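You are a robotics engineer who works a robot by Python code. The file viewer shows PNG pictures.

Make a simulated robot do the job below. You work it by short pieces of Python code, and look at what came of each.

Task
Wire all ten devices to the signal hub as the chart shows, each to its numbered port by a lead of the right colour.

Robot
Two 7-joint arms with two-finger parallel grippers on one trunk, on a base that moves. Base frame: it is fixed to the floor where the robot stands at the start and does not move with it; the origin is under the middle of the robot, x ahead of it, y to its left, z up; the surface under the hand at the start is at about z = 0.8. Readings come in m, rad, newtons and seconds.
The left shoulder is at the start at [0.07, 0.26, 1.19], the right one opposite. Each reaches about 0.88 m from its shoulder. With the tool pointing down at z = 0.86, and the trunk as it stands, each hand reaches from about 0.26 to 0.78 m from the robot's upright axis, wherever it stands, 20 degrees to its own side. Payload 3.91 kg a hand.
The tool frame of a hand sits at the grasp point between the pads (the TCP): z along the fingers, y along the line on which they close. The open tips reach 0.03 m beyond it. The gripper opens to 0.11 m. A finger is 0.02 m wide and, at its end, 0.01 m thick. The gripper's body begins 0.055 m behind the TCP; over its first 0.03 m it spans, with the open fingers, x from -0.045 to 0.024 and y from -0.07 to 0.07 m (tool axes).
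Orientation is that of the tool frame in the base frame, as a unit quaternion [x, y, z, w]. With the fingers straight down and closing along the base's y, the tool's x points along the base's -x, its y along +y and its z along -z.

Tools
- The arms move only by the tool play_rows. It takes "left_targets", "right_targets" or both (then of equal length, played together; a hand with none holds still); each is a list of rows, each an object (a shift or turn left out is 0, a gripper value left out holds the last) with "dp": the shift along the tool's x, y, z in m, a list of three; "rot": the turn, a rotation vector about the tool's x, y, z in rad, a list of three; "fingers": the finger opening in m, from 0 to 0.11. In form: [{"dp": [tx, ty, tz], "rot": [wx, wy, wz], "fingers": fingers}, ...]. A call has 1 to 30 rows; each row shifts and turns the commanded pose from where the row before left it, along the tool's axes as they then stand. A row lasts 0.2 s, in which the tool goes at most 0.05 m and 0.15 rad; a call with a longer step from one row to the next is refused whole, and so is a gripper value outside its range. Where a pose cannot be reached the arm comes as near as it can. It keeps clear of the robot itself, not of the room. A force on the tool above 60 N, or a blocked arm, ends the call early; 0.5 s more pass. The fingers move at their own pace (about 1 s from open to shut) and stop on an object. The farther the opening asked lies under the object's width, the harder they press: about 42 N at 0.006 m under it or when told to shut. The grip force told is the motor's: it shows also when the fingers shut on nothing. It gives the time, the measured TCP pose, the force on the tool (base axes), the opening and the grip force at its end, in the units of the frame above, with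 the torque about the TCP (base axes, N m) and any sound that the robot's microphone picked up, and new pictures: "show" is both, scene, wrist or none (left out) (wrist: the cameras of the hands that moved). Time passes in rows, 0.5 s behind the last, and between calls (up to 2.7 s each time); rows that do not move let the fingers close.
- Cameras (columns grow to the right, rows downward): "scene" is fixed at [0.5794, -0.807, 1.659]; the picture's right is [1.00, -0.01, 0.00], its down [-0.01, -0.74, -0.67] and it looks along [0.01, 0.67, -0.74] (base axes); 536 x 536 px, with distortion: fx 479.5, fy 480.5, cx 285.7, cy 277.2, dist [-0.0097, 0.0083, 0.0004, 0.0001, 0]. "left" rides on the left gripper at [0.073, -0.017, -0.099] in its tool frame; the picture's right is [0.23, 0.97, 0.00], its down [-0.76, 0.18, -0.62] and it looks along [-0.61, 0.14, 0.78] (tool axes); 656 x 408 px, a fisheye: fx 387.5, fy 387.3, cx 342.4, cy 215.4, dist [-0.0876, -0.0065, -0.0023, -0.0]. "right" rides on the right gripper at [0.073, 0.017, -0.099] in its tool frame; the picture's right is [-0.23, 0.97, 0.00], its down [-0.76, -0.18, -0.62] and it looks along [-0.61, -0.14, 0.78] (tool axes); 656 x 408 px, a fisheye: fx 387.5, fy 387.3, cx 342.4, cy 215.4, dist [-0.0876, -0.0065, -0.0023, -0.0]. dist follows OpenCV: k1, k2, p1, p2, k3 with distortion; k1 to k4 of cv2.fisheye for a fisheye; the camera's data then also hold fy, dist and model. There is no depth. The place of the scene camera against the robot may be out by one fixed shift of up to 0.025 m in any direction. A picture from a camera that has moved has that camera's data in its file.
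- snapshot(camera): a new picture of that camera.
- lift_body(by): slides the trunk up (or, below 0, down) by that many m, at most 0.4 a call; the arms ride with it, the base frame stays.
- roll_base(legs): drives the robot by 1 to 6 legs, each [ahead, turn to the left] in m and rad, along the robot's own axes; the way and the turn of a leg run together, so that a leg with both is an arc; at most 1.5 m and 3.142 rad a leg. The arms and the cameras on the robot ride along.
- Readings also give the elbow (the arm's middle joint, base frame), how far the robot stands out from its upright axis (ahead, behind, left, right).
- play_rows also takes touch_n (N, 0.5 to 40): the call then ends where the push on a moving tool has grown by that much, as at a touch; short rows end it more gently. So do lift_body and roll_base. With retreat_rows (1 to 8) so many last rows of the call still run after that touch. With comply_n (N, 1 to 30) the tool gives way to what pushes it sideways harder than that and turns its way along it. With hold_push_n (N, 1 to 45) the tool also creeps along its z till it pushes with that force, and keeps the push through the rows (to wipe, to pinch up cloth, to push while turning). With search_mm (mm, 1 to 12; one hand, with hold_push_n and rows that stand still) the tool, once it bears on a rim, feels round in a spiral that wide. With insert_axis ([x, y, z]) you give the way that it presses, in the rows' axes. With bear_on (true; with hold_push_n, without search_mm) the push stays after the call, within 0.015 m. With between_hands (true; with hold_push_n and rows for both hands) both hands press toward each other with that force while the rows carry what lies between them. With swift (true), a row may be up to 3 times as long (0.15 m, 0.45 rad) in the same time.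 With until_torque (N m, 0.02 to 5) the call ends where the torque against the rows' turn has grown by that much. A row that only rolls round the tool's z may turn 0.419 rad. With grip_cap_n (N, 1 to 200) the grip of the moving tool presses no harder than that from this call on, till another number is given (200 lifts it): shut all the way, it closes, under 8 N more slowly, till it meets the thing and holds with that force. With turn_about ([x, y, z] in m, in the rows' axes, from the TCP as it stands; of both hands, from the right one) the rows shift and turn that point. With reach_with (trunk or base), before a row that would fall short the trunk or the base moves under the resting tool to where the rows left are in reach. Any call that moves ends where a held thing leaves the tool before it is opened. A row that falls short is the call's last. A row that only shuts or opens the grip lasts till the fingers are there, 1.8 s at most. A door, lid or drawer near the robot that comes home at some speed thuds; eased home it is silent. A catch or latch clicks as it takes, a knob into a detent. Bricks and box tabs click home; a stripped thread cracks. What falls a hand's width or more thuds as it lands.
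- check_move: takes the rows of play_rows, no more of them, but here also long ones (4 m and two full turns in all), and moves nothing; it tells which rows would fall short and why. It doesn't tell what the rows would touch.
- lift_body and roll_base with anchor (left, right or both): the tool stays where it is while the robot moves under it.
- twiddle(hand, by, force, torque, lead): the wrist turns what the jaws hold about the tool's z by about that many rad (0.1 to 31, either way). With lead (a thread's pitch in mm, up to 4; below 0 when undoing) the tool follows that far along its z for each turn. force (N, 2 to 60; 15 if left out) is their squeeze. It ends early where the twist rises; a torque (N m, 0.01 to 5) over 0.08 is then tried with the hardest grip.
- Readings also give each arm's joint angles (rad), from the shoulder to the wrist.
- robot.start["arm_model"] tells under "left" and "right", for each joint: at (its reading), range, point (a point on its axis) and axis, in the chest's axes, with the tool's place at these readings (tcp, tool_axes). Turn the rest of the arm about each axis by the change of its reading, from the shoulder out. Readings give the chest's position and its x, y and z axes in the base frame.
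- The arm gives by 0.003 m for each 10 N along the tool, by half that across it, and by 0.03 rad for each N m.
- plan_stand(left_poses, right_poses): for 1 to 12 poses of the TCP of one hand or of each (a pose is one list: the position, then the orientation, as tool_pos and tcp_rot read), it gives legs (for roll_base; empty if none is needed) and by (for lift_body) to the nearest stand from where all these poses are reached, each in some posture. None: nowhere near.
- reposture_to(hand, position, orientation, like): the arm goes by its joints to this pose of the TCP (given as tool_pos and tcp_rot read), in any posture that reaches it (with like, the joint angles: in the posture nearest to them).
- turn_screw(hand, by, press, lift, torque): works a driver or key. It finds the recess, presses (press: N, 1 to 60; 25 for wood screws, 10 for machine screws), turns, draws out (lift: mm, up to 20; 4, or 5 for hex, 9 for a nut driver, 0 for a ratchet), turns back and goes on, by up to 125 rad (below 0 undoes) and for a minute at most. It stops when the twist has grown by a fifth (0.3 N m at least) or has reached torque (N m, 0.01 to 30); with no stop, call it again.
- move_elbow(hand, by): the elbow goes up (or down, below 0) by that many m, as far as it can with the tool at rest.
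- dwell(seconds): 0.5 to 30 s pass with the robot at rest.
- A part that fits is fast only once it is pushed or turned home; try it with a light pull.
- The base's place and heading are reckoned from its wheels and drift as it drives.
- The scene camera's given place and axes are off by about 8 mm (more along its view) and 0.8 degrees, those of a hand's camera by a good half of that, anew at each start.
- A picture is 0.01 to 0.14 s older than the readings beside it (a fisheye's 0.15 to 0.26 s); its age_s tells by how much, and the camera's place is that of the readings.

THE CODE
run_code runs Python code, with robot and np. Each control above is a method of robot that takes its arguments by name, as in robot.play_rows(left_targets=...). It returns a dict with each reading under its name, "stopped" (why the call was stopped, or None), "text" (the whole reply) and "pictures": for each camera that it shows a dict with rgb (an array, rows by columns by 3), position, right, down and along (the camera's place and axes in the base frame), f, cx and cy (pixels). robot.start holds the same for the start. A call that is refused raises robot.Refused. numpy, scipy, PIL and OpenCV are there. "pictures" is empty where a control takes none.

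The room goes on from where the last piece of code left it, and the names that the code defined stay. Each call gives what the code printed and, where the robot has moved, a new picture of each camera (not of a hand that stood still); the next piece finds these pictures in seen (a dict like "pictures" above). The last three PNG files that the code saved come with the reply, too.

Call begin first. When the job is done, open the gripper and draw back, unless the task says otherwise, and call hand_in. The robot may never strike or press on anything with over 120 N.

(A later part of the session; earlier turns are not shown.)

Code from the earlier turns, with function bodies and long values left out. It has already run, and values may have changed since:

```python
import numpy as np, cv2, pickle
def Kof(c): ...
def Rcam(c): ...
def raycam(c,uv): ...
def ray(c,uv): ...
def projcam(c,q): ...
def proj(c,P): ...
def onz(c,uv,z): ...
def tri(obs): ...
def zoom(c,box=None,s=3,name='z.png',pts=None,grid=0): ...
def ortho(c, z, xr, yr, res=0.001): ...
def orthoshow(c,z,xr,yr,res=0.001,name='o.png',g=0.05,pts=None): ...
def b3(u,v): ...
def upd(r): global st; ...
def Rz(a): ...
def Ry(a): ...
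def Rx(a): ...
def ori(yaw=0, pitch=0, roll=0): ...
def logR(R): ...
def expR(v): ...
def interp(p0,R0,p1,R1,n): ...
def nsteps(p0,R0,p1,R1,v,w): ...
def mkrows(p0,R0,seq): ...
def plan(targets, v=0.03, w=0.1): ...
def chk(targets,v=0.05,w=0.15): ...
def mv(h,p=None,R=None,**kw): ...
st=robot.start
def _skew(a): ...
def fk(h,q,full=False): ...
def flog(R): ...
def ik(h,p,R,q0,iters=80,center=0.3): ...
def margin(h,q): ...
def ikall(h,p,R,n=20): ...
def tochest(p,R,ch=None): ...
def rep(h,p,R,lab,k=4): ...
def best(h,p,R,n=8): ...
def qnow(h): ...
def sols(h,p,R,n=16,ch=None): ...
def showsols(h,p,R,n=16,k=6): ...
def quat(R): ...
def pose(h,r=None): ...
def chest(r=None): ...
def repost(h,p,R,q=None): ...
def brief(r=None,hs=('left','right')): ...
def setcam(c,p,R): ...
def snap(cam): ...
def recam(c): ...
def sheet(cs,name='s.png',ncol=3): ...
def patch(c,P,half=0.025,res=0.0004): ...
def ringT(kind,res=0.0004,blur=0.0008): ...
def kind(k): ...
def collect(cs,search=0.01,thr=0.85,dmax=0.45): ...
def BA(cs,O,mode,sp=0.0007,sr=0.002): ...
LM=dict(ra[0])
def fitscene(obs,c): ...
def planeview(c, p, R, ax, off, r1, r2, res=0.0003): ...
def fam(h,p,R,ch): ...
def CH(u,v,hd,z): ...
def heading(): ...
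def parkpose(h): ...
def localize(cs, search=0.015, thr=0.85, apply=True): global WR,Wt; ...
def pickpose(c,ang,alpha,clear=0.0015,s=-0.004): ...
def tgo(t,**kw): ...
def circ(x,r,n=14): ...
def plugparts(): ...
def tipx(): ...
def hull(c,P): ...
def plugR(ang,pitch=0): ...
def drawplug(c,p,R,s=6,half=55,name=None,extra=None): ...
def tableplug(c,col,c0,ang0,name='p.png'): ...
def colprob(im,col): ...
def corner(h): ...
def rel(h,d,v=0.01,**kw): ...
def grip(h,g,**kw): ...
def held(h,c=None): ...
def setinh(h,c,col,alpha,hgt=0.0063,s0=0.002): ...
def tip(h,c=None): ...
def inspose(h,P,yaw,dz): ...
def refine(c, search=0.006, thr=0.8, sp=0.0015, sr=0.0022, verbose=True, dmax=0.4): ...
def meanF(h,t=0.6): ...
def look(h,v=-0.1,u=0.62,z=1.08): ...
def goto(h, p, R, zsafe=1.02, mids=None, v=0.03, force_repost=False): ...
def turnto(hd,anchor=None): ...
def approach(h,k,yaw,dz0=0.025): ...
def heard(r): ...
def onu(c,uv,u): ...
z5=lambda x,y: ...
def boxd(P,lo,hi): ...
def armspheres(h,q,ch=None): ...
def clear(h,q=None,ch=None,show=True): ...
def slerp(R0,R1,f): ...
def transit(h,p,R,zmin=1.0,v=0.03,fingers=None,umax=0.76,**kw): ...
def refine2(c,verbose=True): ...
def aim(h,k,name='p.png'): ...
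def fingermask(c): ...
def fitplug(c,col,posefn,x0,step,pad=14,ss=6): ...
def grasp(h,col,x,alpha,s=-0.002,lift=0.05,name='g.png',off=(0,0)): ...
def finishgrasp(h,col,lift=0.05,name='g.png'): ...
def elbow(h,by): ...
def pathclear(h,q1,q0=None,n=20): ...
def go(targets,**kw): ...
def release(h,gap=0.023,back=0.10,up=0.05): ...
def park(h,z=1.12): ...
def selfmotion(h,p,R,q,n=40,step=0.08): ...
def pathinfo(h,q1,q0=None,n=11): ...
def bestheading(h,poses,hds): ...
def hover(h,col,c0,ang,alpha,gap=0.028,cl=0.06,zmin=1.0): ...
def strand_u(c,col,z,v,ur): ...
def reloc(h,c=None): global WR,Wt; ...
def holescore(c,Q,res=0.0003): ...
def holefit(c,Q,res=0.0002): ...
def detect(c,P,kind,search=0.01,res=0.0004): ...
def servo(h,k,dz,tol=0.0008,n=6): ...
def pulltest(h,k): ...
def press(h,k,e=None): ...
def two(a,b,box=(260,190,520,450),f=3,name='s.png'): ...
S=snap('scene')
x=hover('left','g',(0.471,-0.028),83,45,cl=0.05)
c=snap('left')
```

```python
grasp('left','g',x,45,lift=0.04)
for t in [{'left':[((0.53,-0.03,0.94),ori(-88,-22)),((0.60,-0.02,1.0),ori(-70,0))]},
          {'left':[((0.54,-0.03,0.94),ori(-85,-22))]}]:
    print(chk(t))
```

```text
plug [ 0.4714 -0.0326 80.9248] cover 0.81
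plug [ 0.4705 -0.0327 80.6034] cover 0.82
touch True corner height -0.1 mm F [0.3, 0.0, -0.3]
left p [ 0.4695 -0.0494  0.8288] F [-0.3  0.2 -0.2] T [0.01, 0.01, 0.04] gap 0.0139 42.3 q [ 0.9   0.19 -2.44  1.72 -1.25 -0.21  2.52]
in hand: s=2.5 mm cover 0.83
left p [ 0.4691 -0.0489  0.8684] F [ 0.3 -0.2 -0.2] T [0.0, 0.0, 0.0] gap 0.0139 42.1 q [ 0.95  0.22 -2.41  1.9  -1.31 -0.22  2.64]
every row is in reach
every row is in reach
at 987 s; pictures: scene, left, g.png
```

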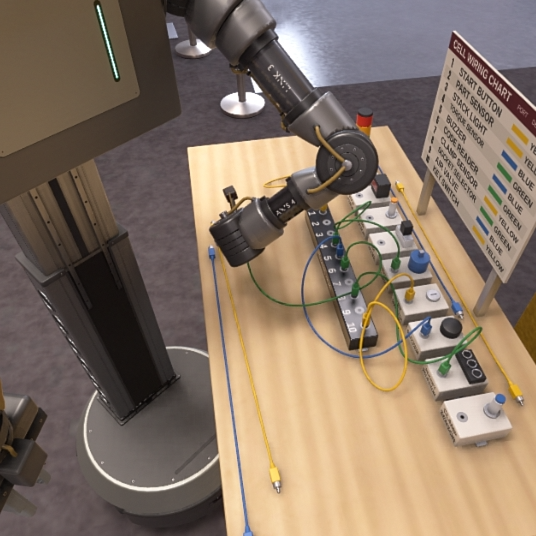

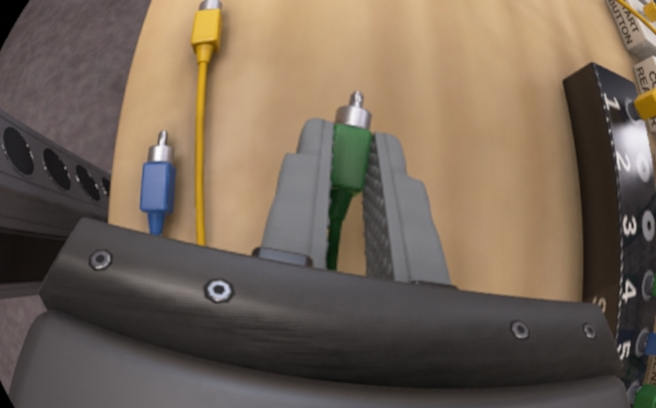

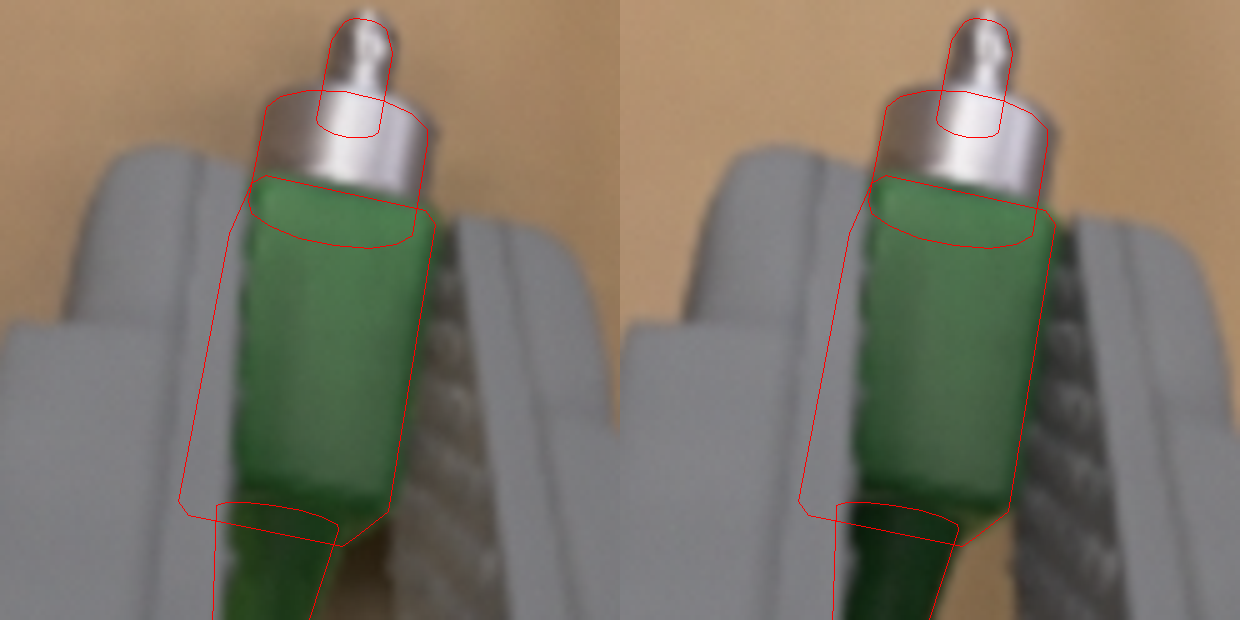

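```python
tgo({'left':[((0.53,-0.03,0.94),ori(-88,-22)),((0.60,-0.02,1.0),ori(-70,0))]},v=0.025,touch_n=4); S1=snap('scene')
turnto(-18,'left'); brief(hs=('left',))
p,R=inspose('left',LM['code']+[-0.05,-0.02,0],-30,0.22)
t={'left':[(p,R)]}; print(chk(t), fam('left',p,R,chest()))
tgo(t,v=0.02,touch_n=3); clear('left')
S=snap('scene'); two(S1,S,box=(230,110,490,370))
```

```text
left at [ 0.6    -0.0176  1.0022] err 3.2 mm 0.3 deg F [-0.5, 0.2, 0.2] q [ 1.13  1.5  -2.05  2.48 -0.91 -0.7   2.01]
heading -19.1 chest [ 0.161  -0.1403  1.4152] None
left p [ 0.6018 -0.0262  1.0021] F [-0.3  0.4  0.1] T [0.02, 0.0, 0.01] gap 0.0139 41.7 q [ 1.37  0.67 -1.91  2.13 -1.25 -0.37  2.09]
every row is in reach (0.2096040174940077, array([ 0.7996,  1.3436, -1.2179,  2.3037, -0.5326, -0.7584,  1.7888]))
left at [0.7202 0.0579 1.1042] err 2.4 mm 0.2 deg F [-0.3, 0.2, -1.4] q [ 1.18  1.35 -1.68  2.3  -0.4  -0.76  1.78]
  clearance arm [('chart', 0.235), ('lamp', 0.263), ('tops', 0.305)]
  clearance grip [('chart', 0.202), ('lamp', 0.218), ('hub', 0.269)]
at 1008 s; pictures: scene, right, left, s.png
```

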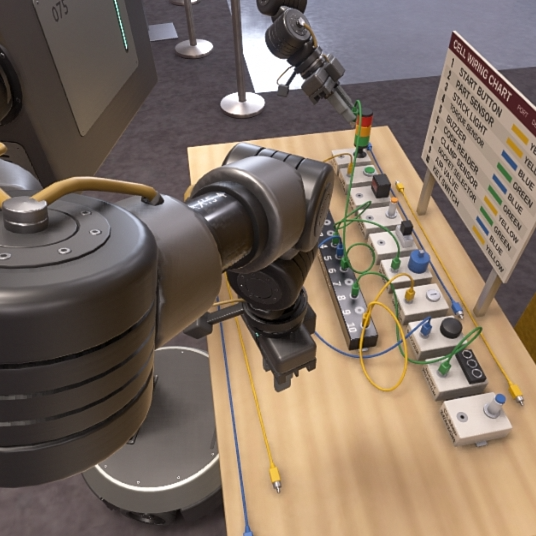

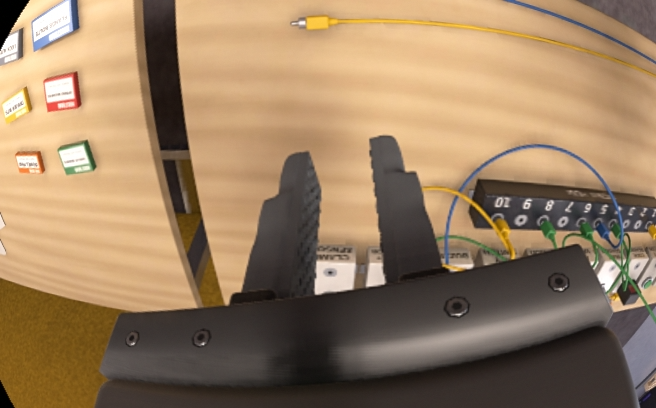

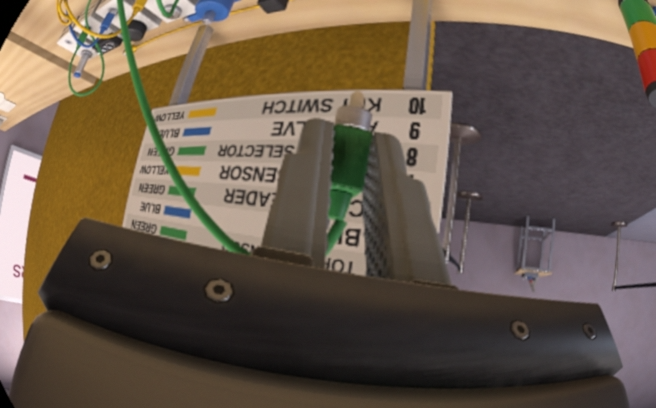

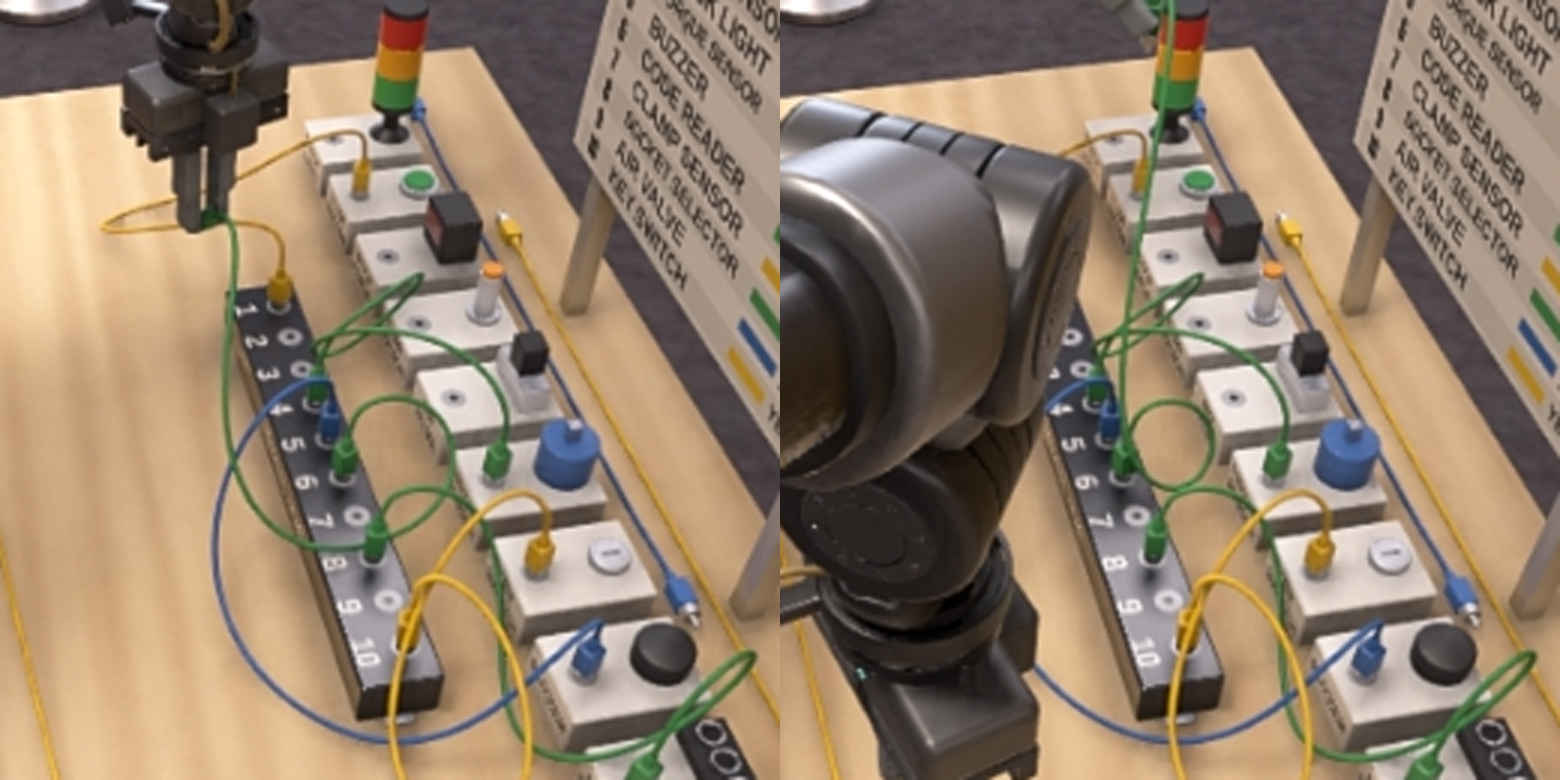

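```python
p,R=inspose('left',LM['code']+[0,0.01,0],-18,0.11); p2,R2=inspose('left',LM['code'],-15,0.045)
tgo({'left':[(p,R)]},v=0.015,touch_n=3); S1=snap('scene')
tgo({'left':[(p2,R2)]},v=0.012,touch_n=3); clear('left')
c=reloc('left'); zoom(c['rgb'][::-1,::-1],None,2,'l.png'); S=snap('scene'); two(S1,S,box=(230,110,490,370))
```

```text
left at [0.7674 0.0842 0.9965] err 0.4 mm 0.0 deg F [0.4, -0.6, -0.2] q [ 0.95  1.19 -1.75  1.97 -0.   -0.78  1.65]
left at [0.7689 0.0719 0.9302] err 2.2 mm 0.2 deg F [-0.4, 0.4, 0.1] q [ 0.84  1.05 -1.79  1.79  0.17 -0.79  1.62]
  clearance arm [('hub', 0.134), ('tops', 0.141), ('devs', 0.144)]
  clearance grip [('hub', 0.091), ('lamp', 0.115), ('devs', 0.118)]
reloc: too few rings 1
at 1017 s; pictures: scene, left, l.png, s.png
```

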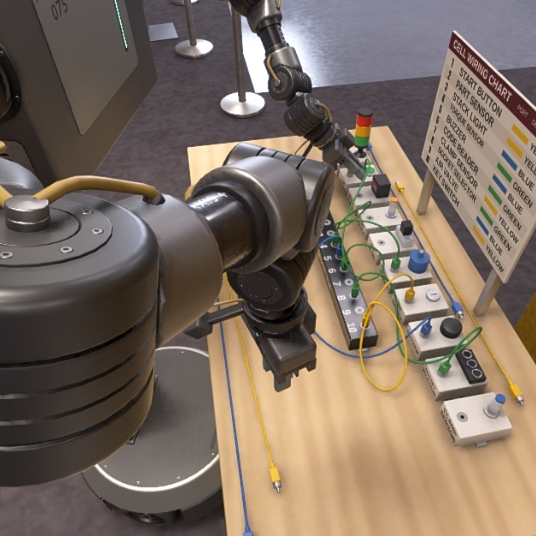

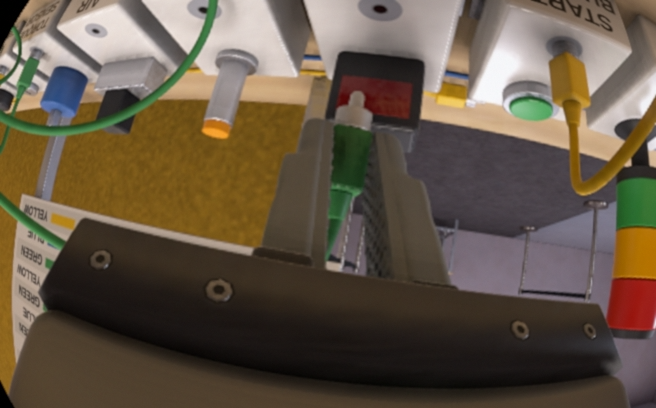

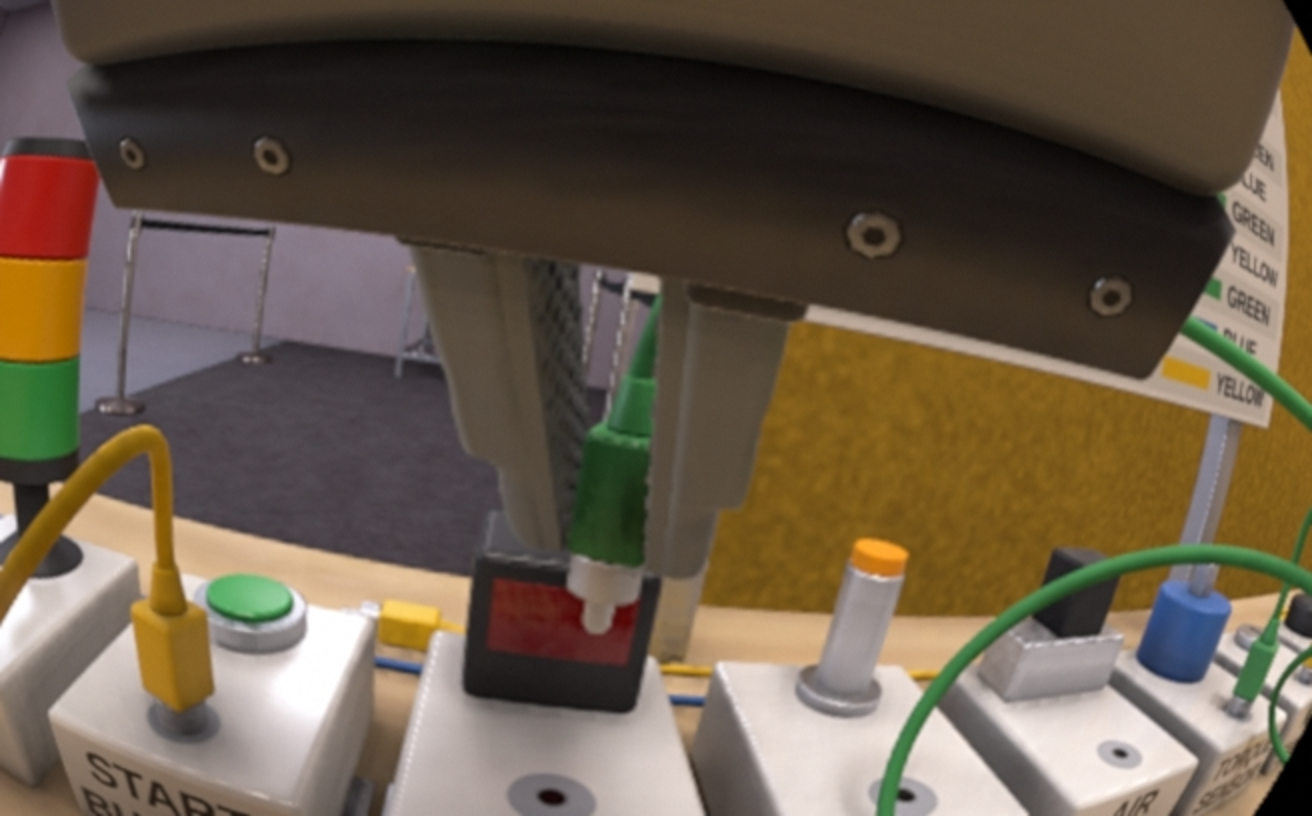

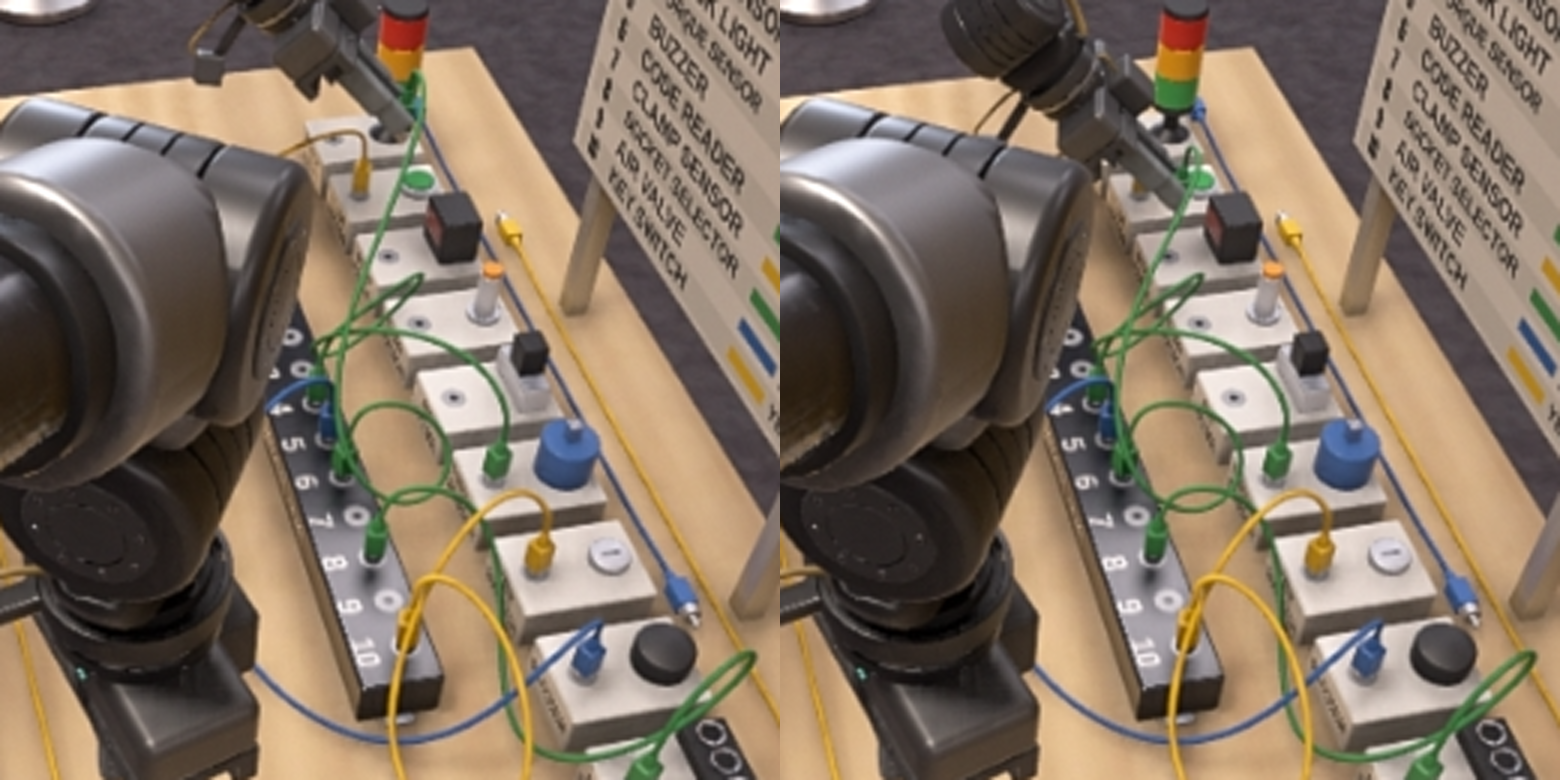

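```python
rel('left',[0,0.005,-0.016],v=0.008,touch_n=3)
c=reloc('left')
e,c=approach('left','code',-15)
zoom(c['rgb'][::-1,::-1],None,2,'l.png')
```

```text
reloc: too few rings 2
  socket-tip [ -1.3   3.5 -26.6] rings ['code', 'part', 'air'] corr [ 0.9 -3.8  0.3] px 0.17 tilt 0.3
  socket-tip [  0.1  -0.6 -10.2] rings ['code', 'air'] corr [-0.5 -2.8  1.7] px 0.07 tilt 0.3
  socket-tip [ 0.  -0.7 -7.1] rings ['code', 'air'] corr [ 0.2 -1.7  1.1] px 0.07 tilt 0.3
at 1022 s; pictures: scene, left, p.png, l.png
```

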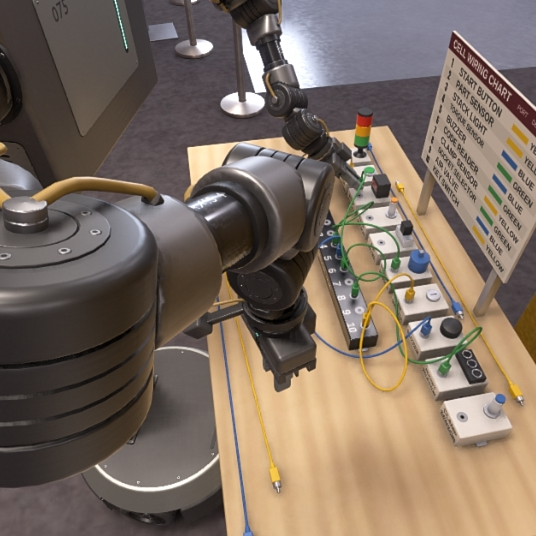

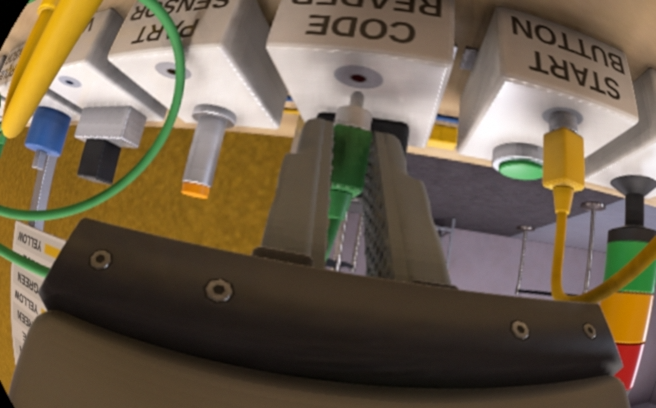

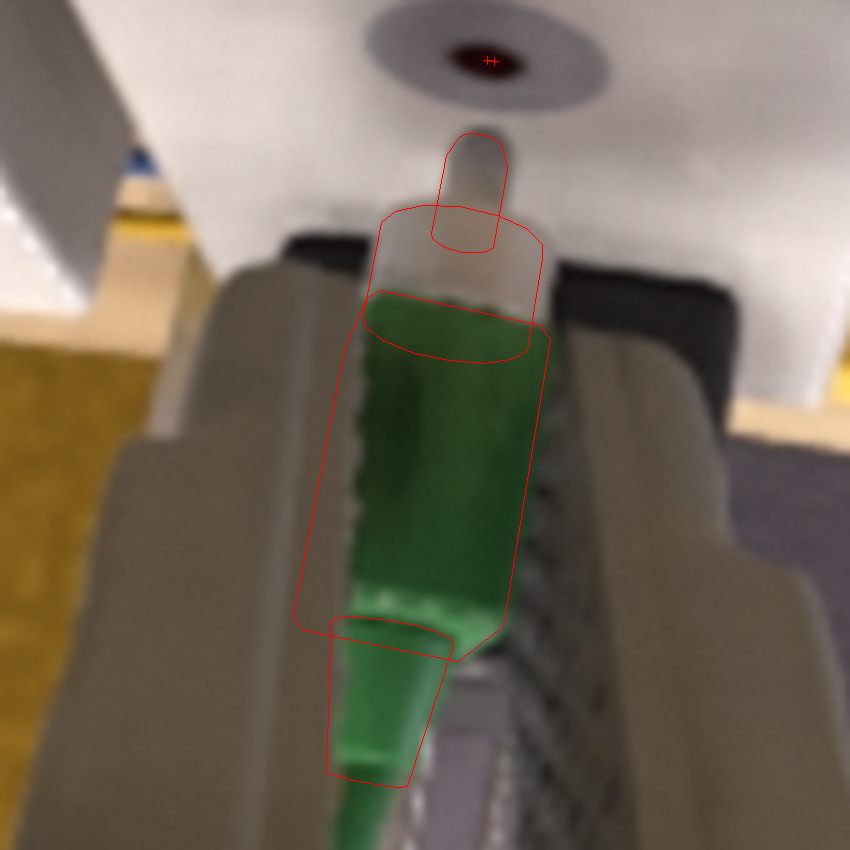

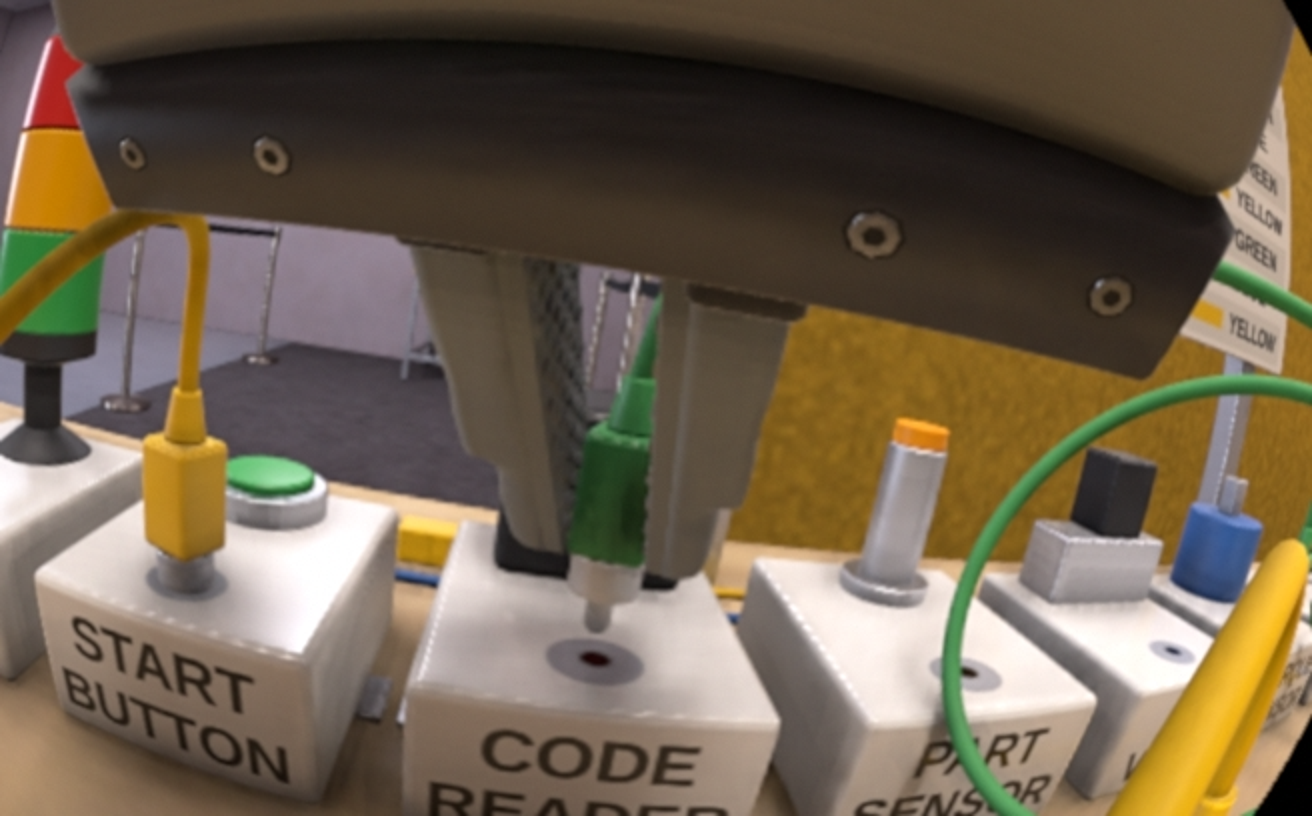

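```python
press('left','code',e); release('left')
```

```text
joint margin 0.73
  socket-tip [-0.7  0.3  2.8] rings ['code', 'air'] corr [-0.4 -1.7  1. ] px 0.10 tilt 0.6
touch F [-0.2 -2.8 -0.3] []
no rings
NO RINGS
  socket-tip [ 0.8 -1.7 10.4] rings None corr [0. 0. 0.] px -1.00 tilt 0.9
push F [-2.  -1.2 14.7] ['heard: snap'] None
pull F [ 2.  -2.6 -4.2] rise 0.2 mm []
  socket-tip [ 1.4 -0.8  9.3] rings ['air'] corr [-0.4 -0.9  1.1] px 0.03 tilt 0.5
left p [0.7666 0.0757 0.8768] F [0.4 0.3 0.4] T [0.0, -0.03, 0.0] gap 0.0229 0.0 q [ 0.76  0.96 -1.82  1.62  0.3  -0.71  1.58]
left p [0.7144 0.0888 0.9978] F [ 1.   0.2 -0.2] T [0.01, -0.01, 0.01] gap 0.0229 0.0 q [ 1.09  1.17 -1.71  2.08 -0.67 -0.8   2.19]
  clearance arm [('lamp', 0.201), ('hub', 0.22), ('tops', 0.226)]
  clearance grip [('lamp', 0.156), ('hub', 0.193), ('chart', 0.2)]
at 1044 s; pictures: scene, left, p.png, s.png
```

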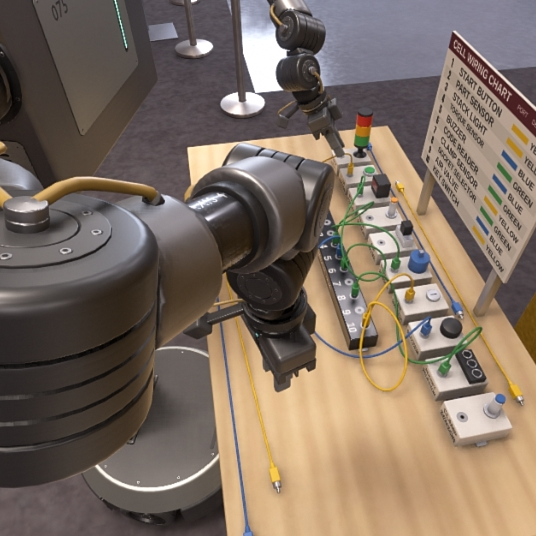

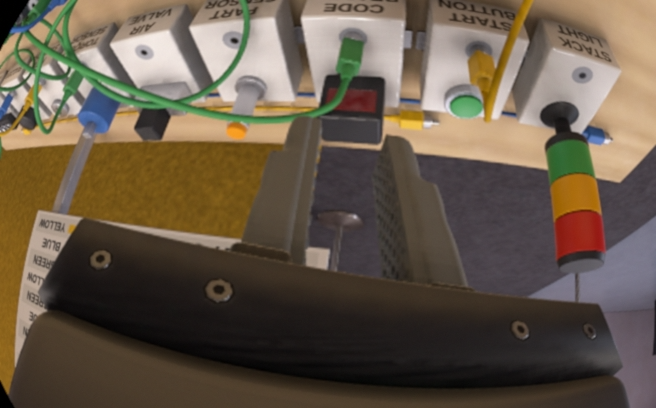

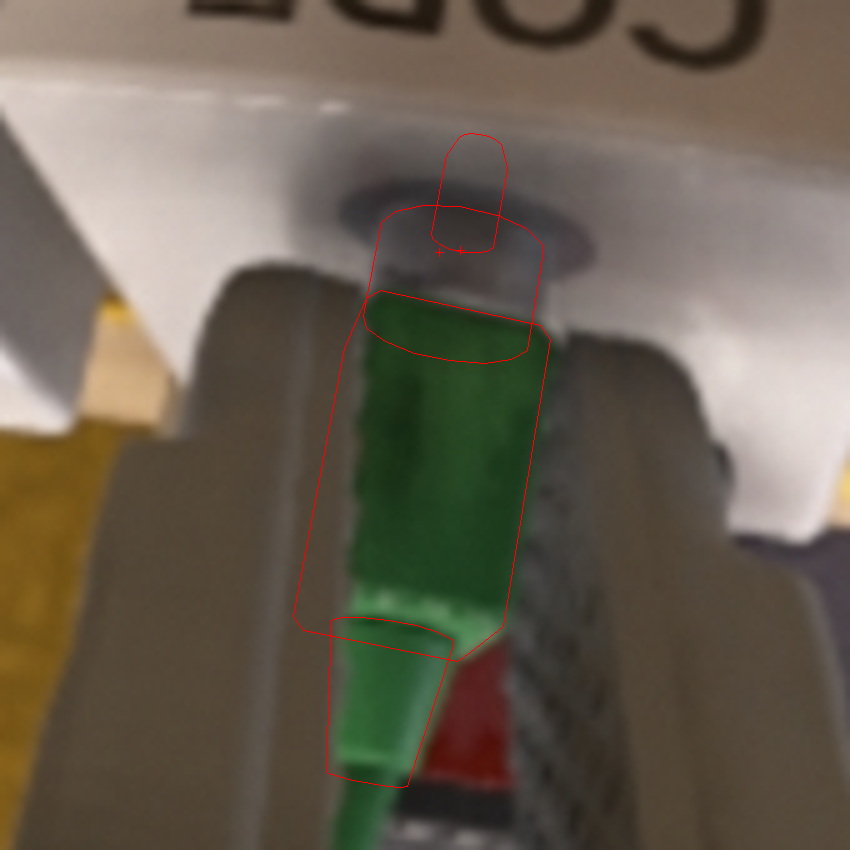

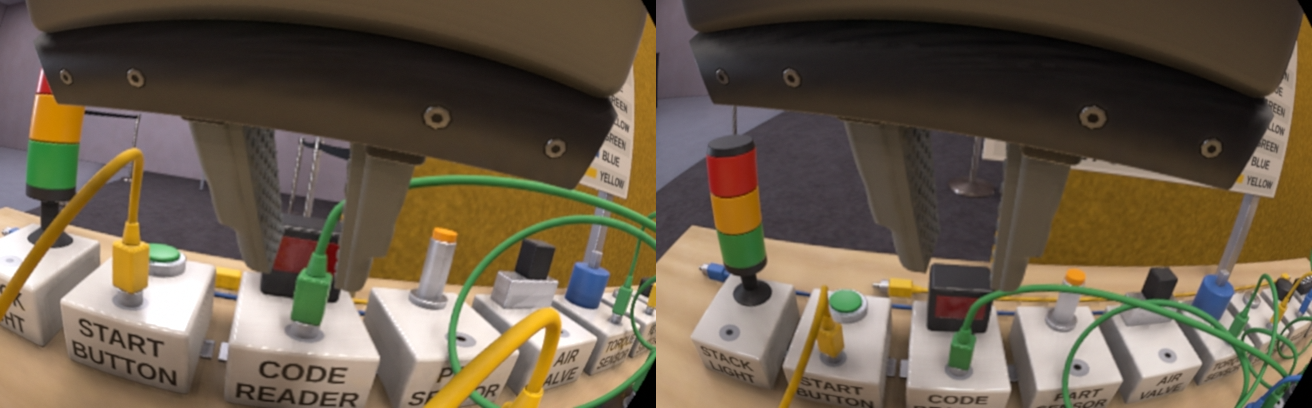

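```python
V=[snap('left')]
p=np.array([0.76,-0.02,1.08]); R=ori(-15,0)
t={'left':[(pose('left')[0]+[0,0,0.06],ori(-15,15)),(p,R)]}; print(chk(t)); tgo(t,v=0.02,touch_n=3); clear('left')
c=reloc('left'); V.append(c); zoom(c['rgb'][::-1,::-1],None,2,'l.png')
orthoshow(c,0.8404,(0.6,0.9),(-0.3,0.2),0.0004,'o.png')
```

```text
every row is in reach
left at [ 0.7595 -0.021   1.0803] err 1.2 mm 0.3 deg F [0.5, -0.1, -0.2] q [ 1.6   0.69 -1.88  1.69 -1.28 -0.01  2.64]
  clearance arm [('chart', 0.107), ('postL', 0.25), ('tops', 0.273)]
  clearance grip [('chart', 0.117), ('postL', 0.22), ('tops', 0.25)]
reloc n=3 hand shift [ 1.6 -3.2  0. ] yaw -0.31 px 0.12
at 1052 s; pictures: scene, left, l.png, o.png
```

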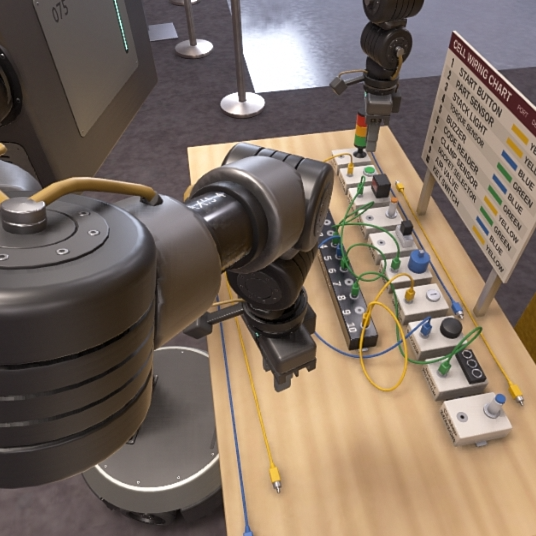

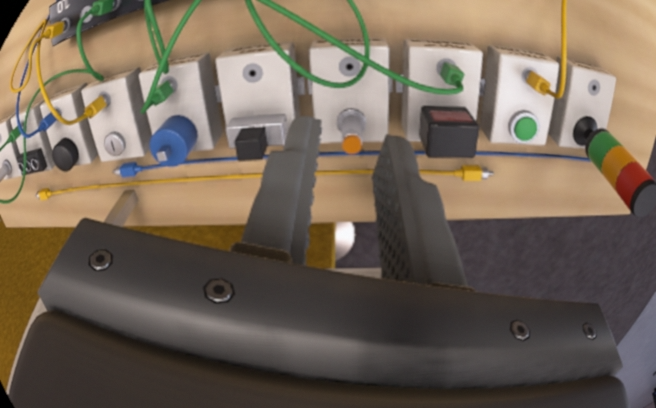

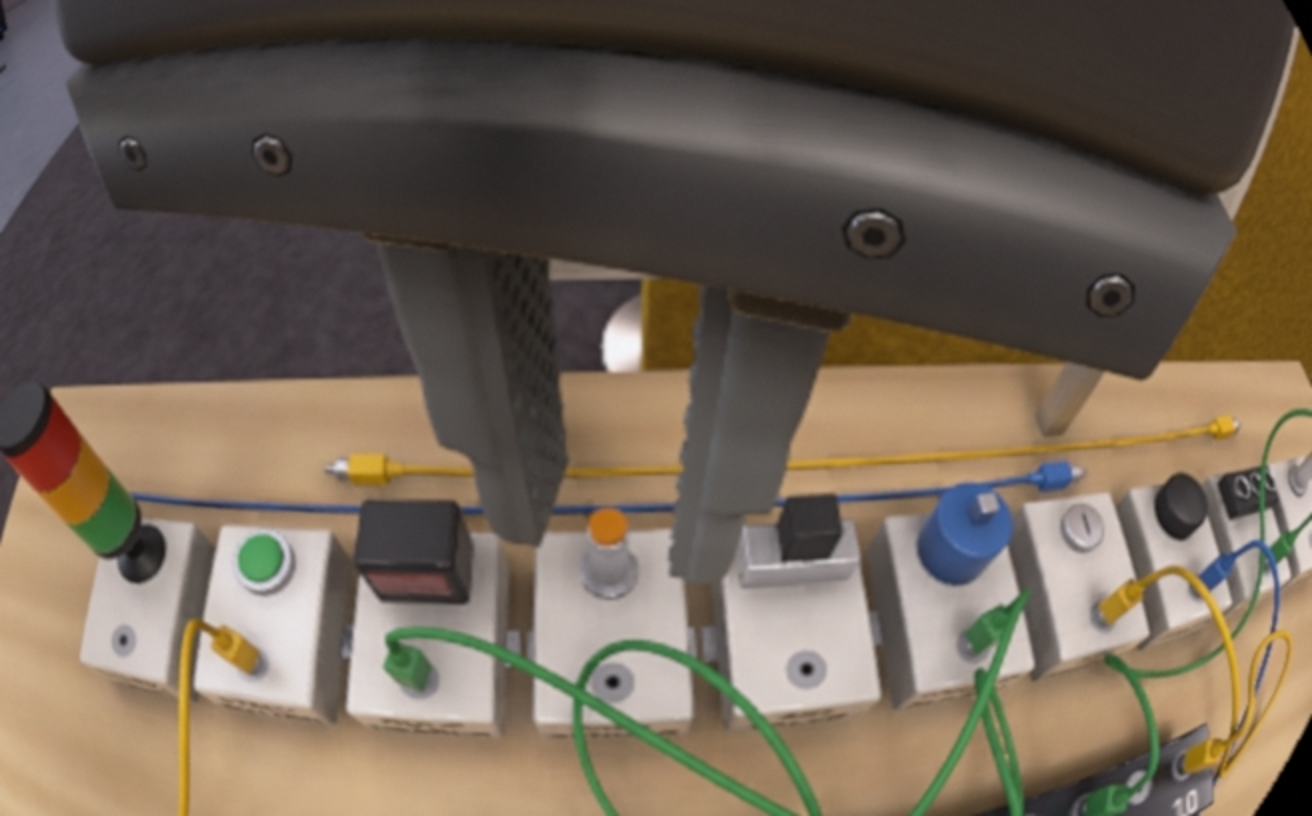

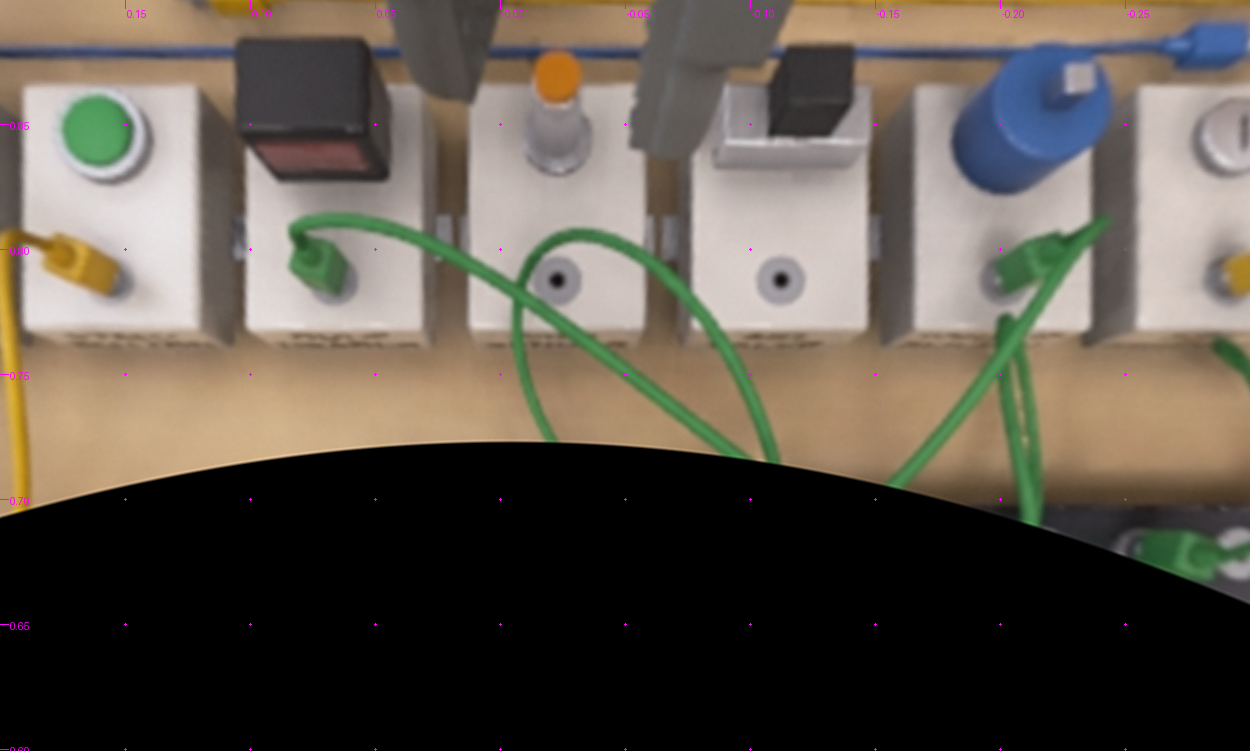

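```python
tgo({'left':[((0.68,-0.0,1.10),ori(-30,0))]},v=0.02,touch_n=3,quiet=True); park('left')
z=chest()[0][2]
P=[pickpose((0.40,0.055),95,45),pickpose((0.40,0.055),95,45,0.06),pickpose((0.387,-0.035),90,45),inspose('left',LM[2],-15,0)]
for (u,v) in [(0.16,-0.135),(0.08,-0.135),(0.16,-0.25),(0.08,-0.25),(0.08,-0.35)]:
    for hd in (-20,-35,-50,-65):
        rs=[fam('left',p,R,CH(u,v,hd,z)) for p,R in P]
        print(u,v,hd,[('%.2f'%m,None if q is None else 'j2=%.2f'%q[1]) for m,q in rs])
print({k:st[k] for k in st if k not in('pictures','text')})
```

```text
left at [ 0.6839 -0.0003  1.1019] err 4.3 mm 0.3 deg F [-0.3, -0.8, 0.0] q [ 1.7   0.78 -1.96  2.07 -1.26 -0.05  2.64]
park path clearance [0.185  0.1931] zmin 1.10
left p [0.6569 0.0049 1.1197] F [0.3 1.  0. ] T [-0.02, 0.03, 0.0] gap 0.0229 0.0 q [ 1.83  0.78 -2.1   2.2  -1.19 -0.04  2.32]
0.16 -0.135 -20 [('0.07', 'j2=-0.06'), ('0.08', 'j2=-0.09'), ('0.02', 'j2=-0.30'), ('0.63', 'j2=0.80')]
0.16 -0.135 -35 [('0.14', 'j2=0.13'), ('0.13', 'j2=0.11'), ('0.11', 'j2=-0.11'), ('0.24', 'j2=0.94')]
0.16 -0.135 -50 [('0.21', 'j2=0.32'), ('0.11', 'j2=0.31'), ('0.19', 'j2=0.09'), ('0.22', 'j2=0.93')]
0.16 -0.135 -65 [('0.28', 'j2=0.49'), ('0.05', 'j2=0.49'), ('0.21', 'j2=0.28'), ('-1.00', None)]
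0.08 -0.135 -20 [('0.08', 'j2=0.01'), ('0.09', 'j2=0.01'), ('0.02', 'j2=-0.22'), ('0.79', 'j2=0.83')]
0.08 -0.135 -35 [('0.15', 'j2=0.25'), ('0.14', 'j2=0.26'), ('0.13', 'j2=0.00'), ('0.67', 'j2=1.05')]
0.08 -0.135 -50 [('0.23', 'j2=0.48'), ('0.19', 'j2=0.50'), ('0.20', 'j2=0.24'), ('0.37', 'j2=1.17')]
0.08 -0.135 -65 [('0.36', 'j2=0.68'), ('0.28', 'j2=0.72'), ('0.28', 'j2=0.47'), ('0.16', 'j2=1.17')]
0.16 -0.25 -20 [('0.07', 'j2=0.22'), ('0.03', 'j2=0.19'), ('0.04', 'j2=-0.06'), ('0.63', 'j2=1.07')]
0.16 -0.25 -35 [('0.13', 'j2=0.40'), ('0.08', 'j2=0.38'), ('0.11', 'j2=0.11'), ('0.36', 'j2=1.17')]
0.16 -0.25 -50 [('0.25', 'j2=0.55'), ('0.16', 'j2=0.54'), ('0.17', 'j2=0.28'), ('0.18', 'j2=1.13')]
0.16 -0.25 -65 [('0.41', 'j2=0.65'), ('0.26', 'j2=0.68'), ('0.25', 'j2=0.43'), ('-1.00', None)]
0.08 -0.25 -20 [('0.09', 'j2=0.30'), ('0.07', 'j2=0.30'), ('0.06', 'j2=0.03'), ('0.78', 'j2=1.06')]
0.08 -0.25 -35 [('0.16', 'j2=0.53'), ('0.11', 'j2=0.54'), ('0.12', 'j2=0.25'), ('0.72', 'j2=1.24')]
0.08 -0.25 -50 [('0.29', 'j2=0.73'), ('0.20', 'j2=0.77'), ('0.20', 'j2=0.46'), ('0.34', 'j2=1.28')]
0.08 -0.25 -65 [('0.50', 'j2=0.86'), ('0.41', 'j2=0.92'), ('0.33', 'j2=0.63'), ('0.18', 'j2=1.16')]
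0.08 -0.35 -20 [('0.12', 'j2=0.57'), ('0.06', 'j2=0.59'), ('0.06', 'j2=0.28'), ('0.87', 'j2=1.21')]
0.08 -0.35 -35 [('0.24', 'j2=0.79'), ('0.13', 'j2=0.84'), ('0.13', 'j2=0.49'), ('0.69', 'j2=1.34')]
0.08 -0.35 -50 [('0.44', 'j2=0.96'), ('0.36', 'j2=1.02'), ('0.25', 'j2=0.67'), ('0.28', 'j2=1.30')]
0.08 -0.35 -65 [('0.58', 'j2=0.96'), ('0.44', 'j2=1.05'), ('0.45', 'j2=0.79'), ('0.18', 'j2=1.09')]
{'stopped': None, 'time': 1057.0, 'left_tool_pos': [0.6446, 0.1257, 1.1197], 'left_tcp_rot': [0.376, 0.926, 0.0, 0.0], 'left_force': [0.1, 1.0, 0.0], 'left_torque': [-0.02, 0.03, 0.0], 'left_finger_gap': 0.0229, 'left_finger_force': 0.0, 'left_joint angles': [1.834, 0.778, -2.098, 2.201, -1.187, -0.042, 2.32], 'left_elbow': [0.6104, 0.3401, 1.4746], 'right_tool_pos': [0.5537, -0.4677, 1.1189], 'right_tcp_rot': [-0.228, 0.974, 0.0, -0.001], 'right_force': [-0.1, 0.3, -0.3], 'right_torque': [-0.01, 0.0, 0.01], 'right_finger_gap': 0.0227, 'right_finger_force': 0.1, 'right_joint angles': [1.824, 0.78, -2.08, 2.201, -1.199, -0.044, 2.323], 'right_elbow': [0.4535, -0.6637, 1.4724], 'trunk travel left (down, up)': [-0.925, 0.015], 'robot x, y, heading': [0.1844, -0.1059, -0.152], 'stands out': [0.474, 0.284, 0.585, 0.585], 'chest position': [0.1853, -0.106, 1.416], 'chest axes': [[0.988, -0.1547, -0.0004], [0.1547, 0.988, -0.0002], [0.0005, 0.0001, 1.0]]}
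at 1057 s; pictures: scene, left
```

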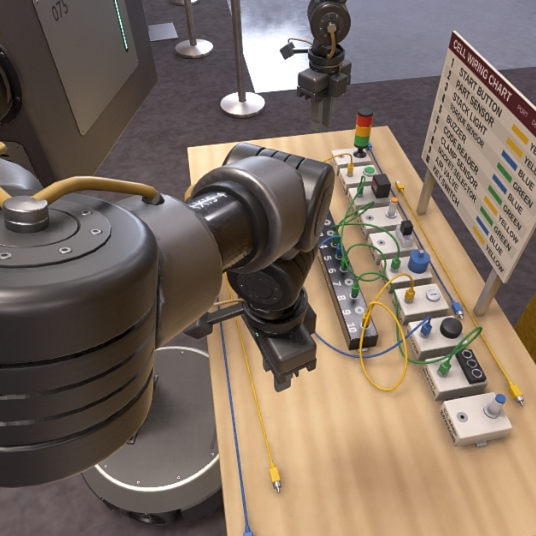

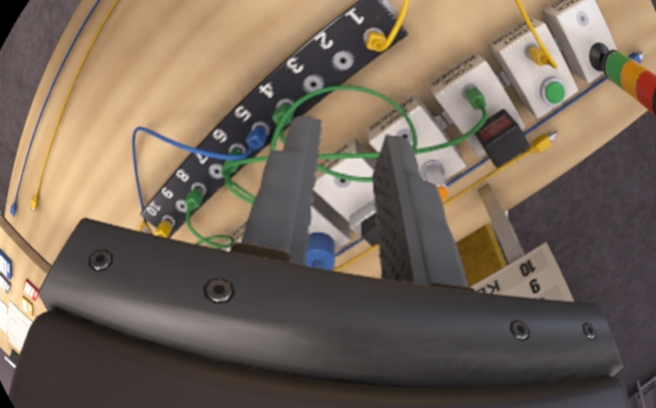

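```python
turnto(0); r=upd(robot.roll_base(legs=[[-0.07,0]])); print(r['stopped'])
turnto(-25); c=reloc('left')
turnto(-50); c=reloc('left')
x=hover('left','y',(0.40,0.055),94,45,cl=0.05)
c=snap('left'); zoom(c,None,2,'l.png')
```

```text
heading -0.2 chest [ 0.1627 -0.1372  1.4168] None
None
heading -24.8 chest [ 0.0924 -0.1391  1.4154] None
reloc n=3 hand shift [-2.4 -2.1  0. ] yaw -0.19 px 0.05
heading -49.5 chest [ 0.0904 -0.1407  1.4162] None
reloc: too few rings 2
margin 0.22 [ 0.7968  0.4573 -2.3162  1.7785 -1.2444 -0.3403  2.4758]
  clearance arm [('table', 0.068), ('hub', 0.193), ('chart', 0.244)]
  clearance grip [('table', 0.039), ('hub', 0.174), ('devs', 0.303)]
left at [0.4039 0.037  0.9952] err 5.5 mm 0.2 deg F [-0.3, 0.3, 0.9] q [ 1.17  0.39 -2.52  2.45 -1.22 -0.3   3.  ]
left at [0.4001 0.0361 0.8825] err 4.1 mm 0.3 deg F [0.3, 0.3, 0.5] q [ 0.92  0.45 -2.4   2.01 -1.25 -0.33  2.66]
  clearance arm [('table', 0.12), ('hub', 0.222), ('chart', 0.226)]
  clearance grip [('table', 0.091), ('hub', 0.186), ('devs', 0.311)]
plug [ 0.4013  0.0504 93.5772] cover 0.97
at 1073 s; pictures: scene, right, left, p.png, l.png
```

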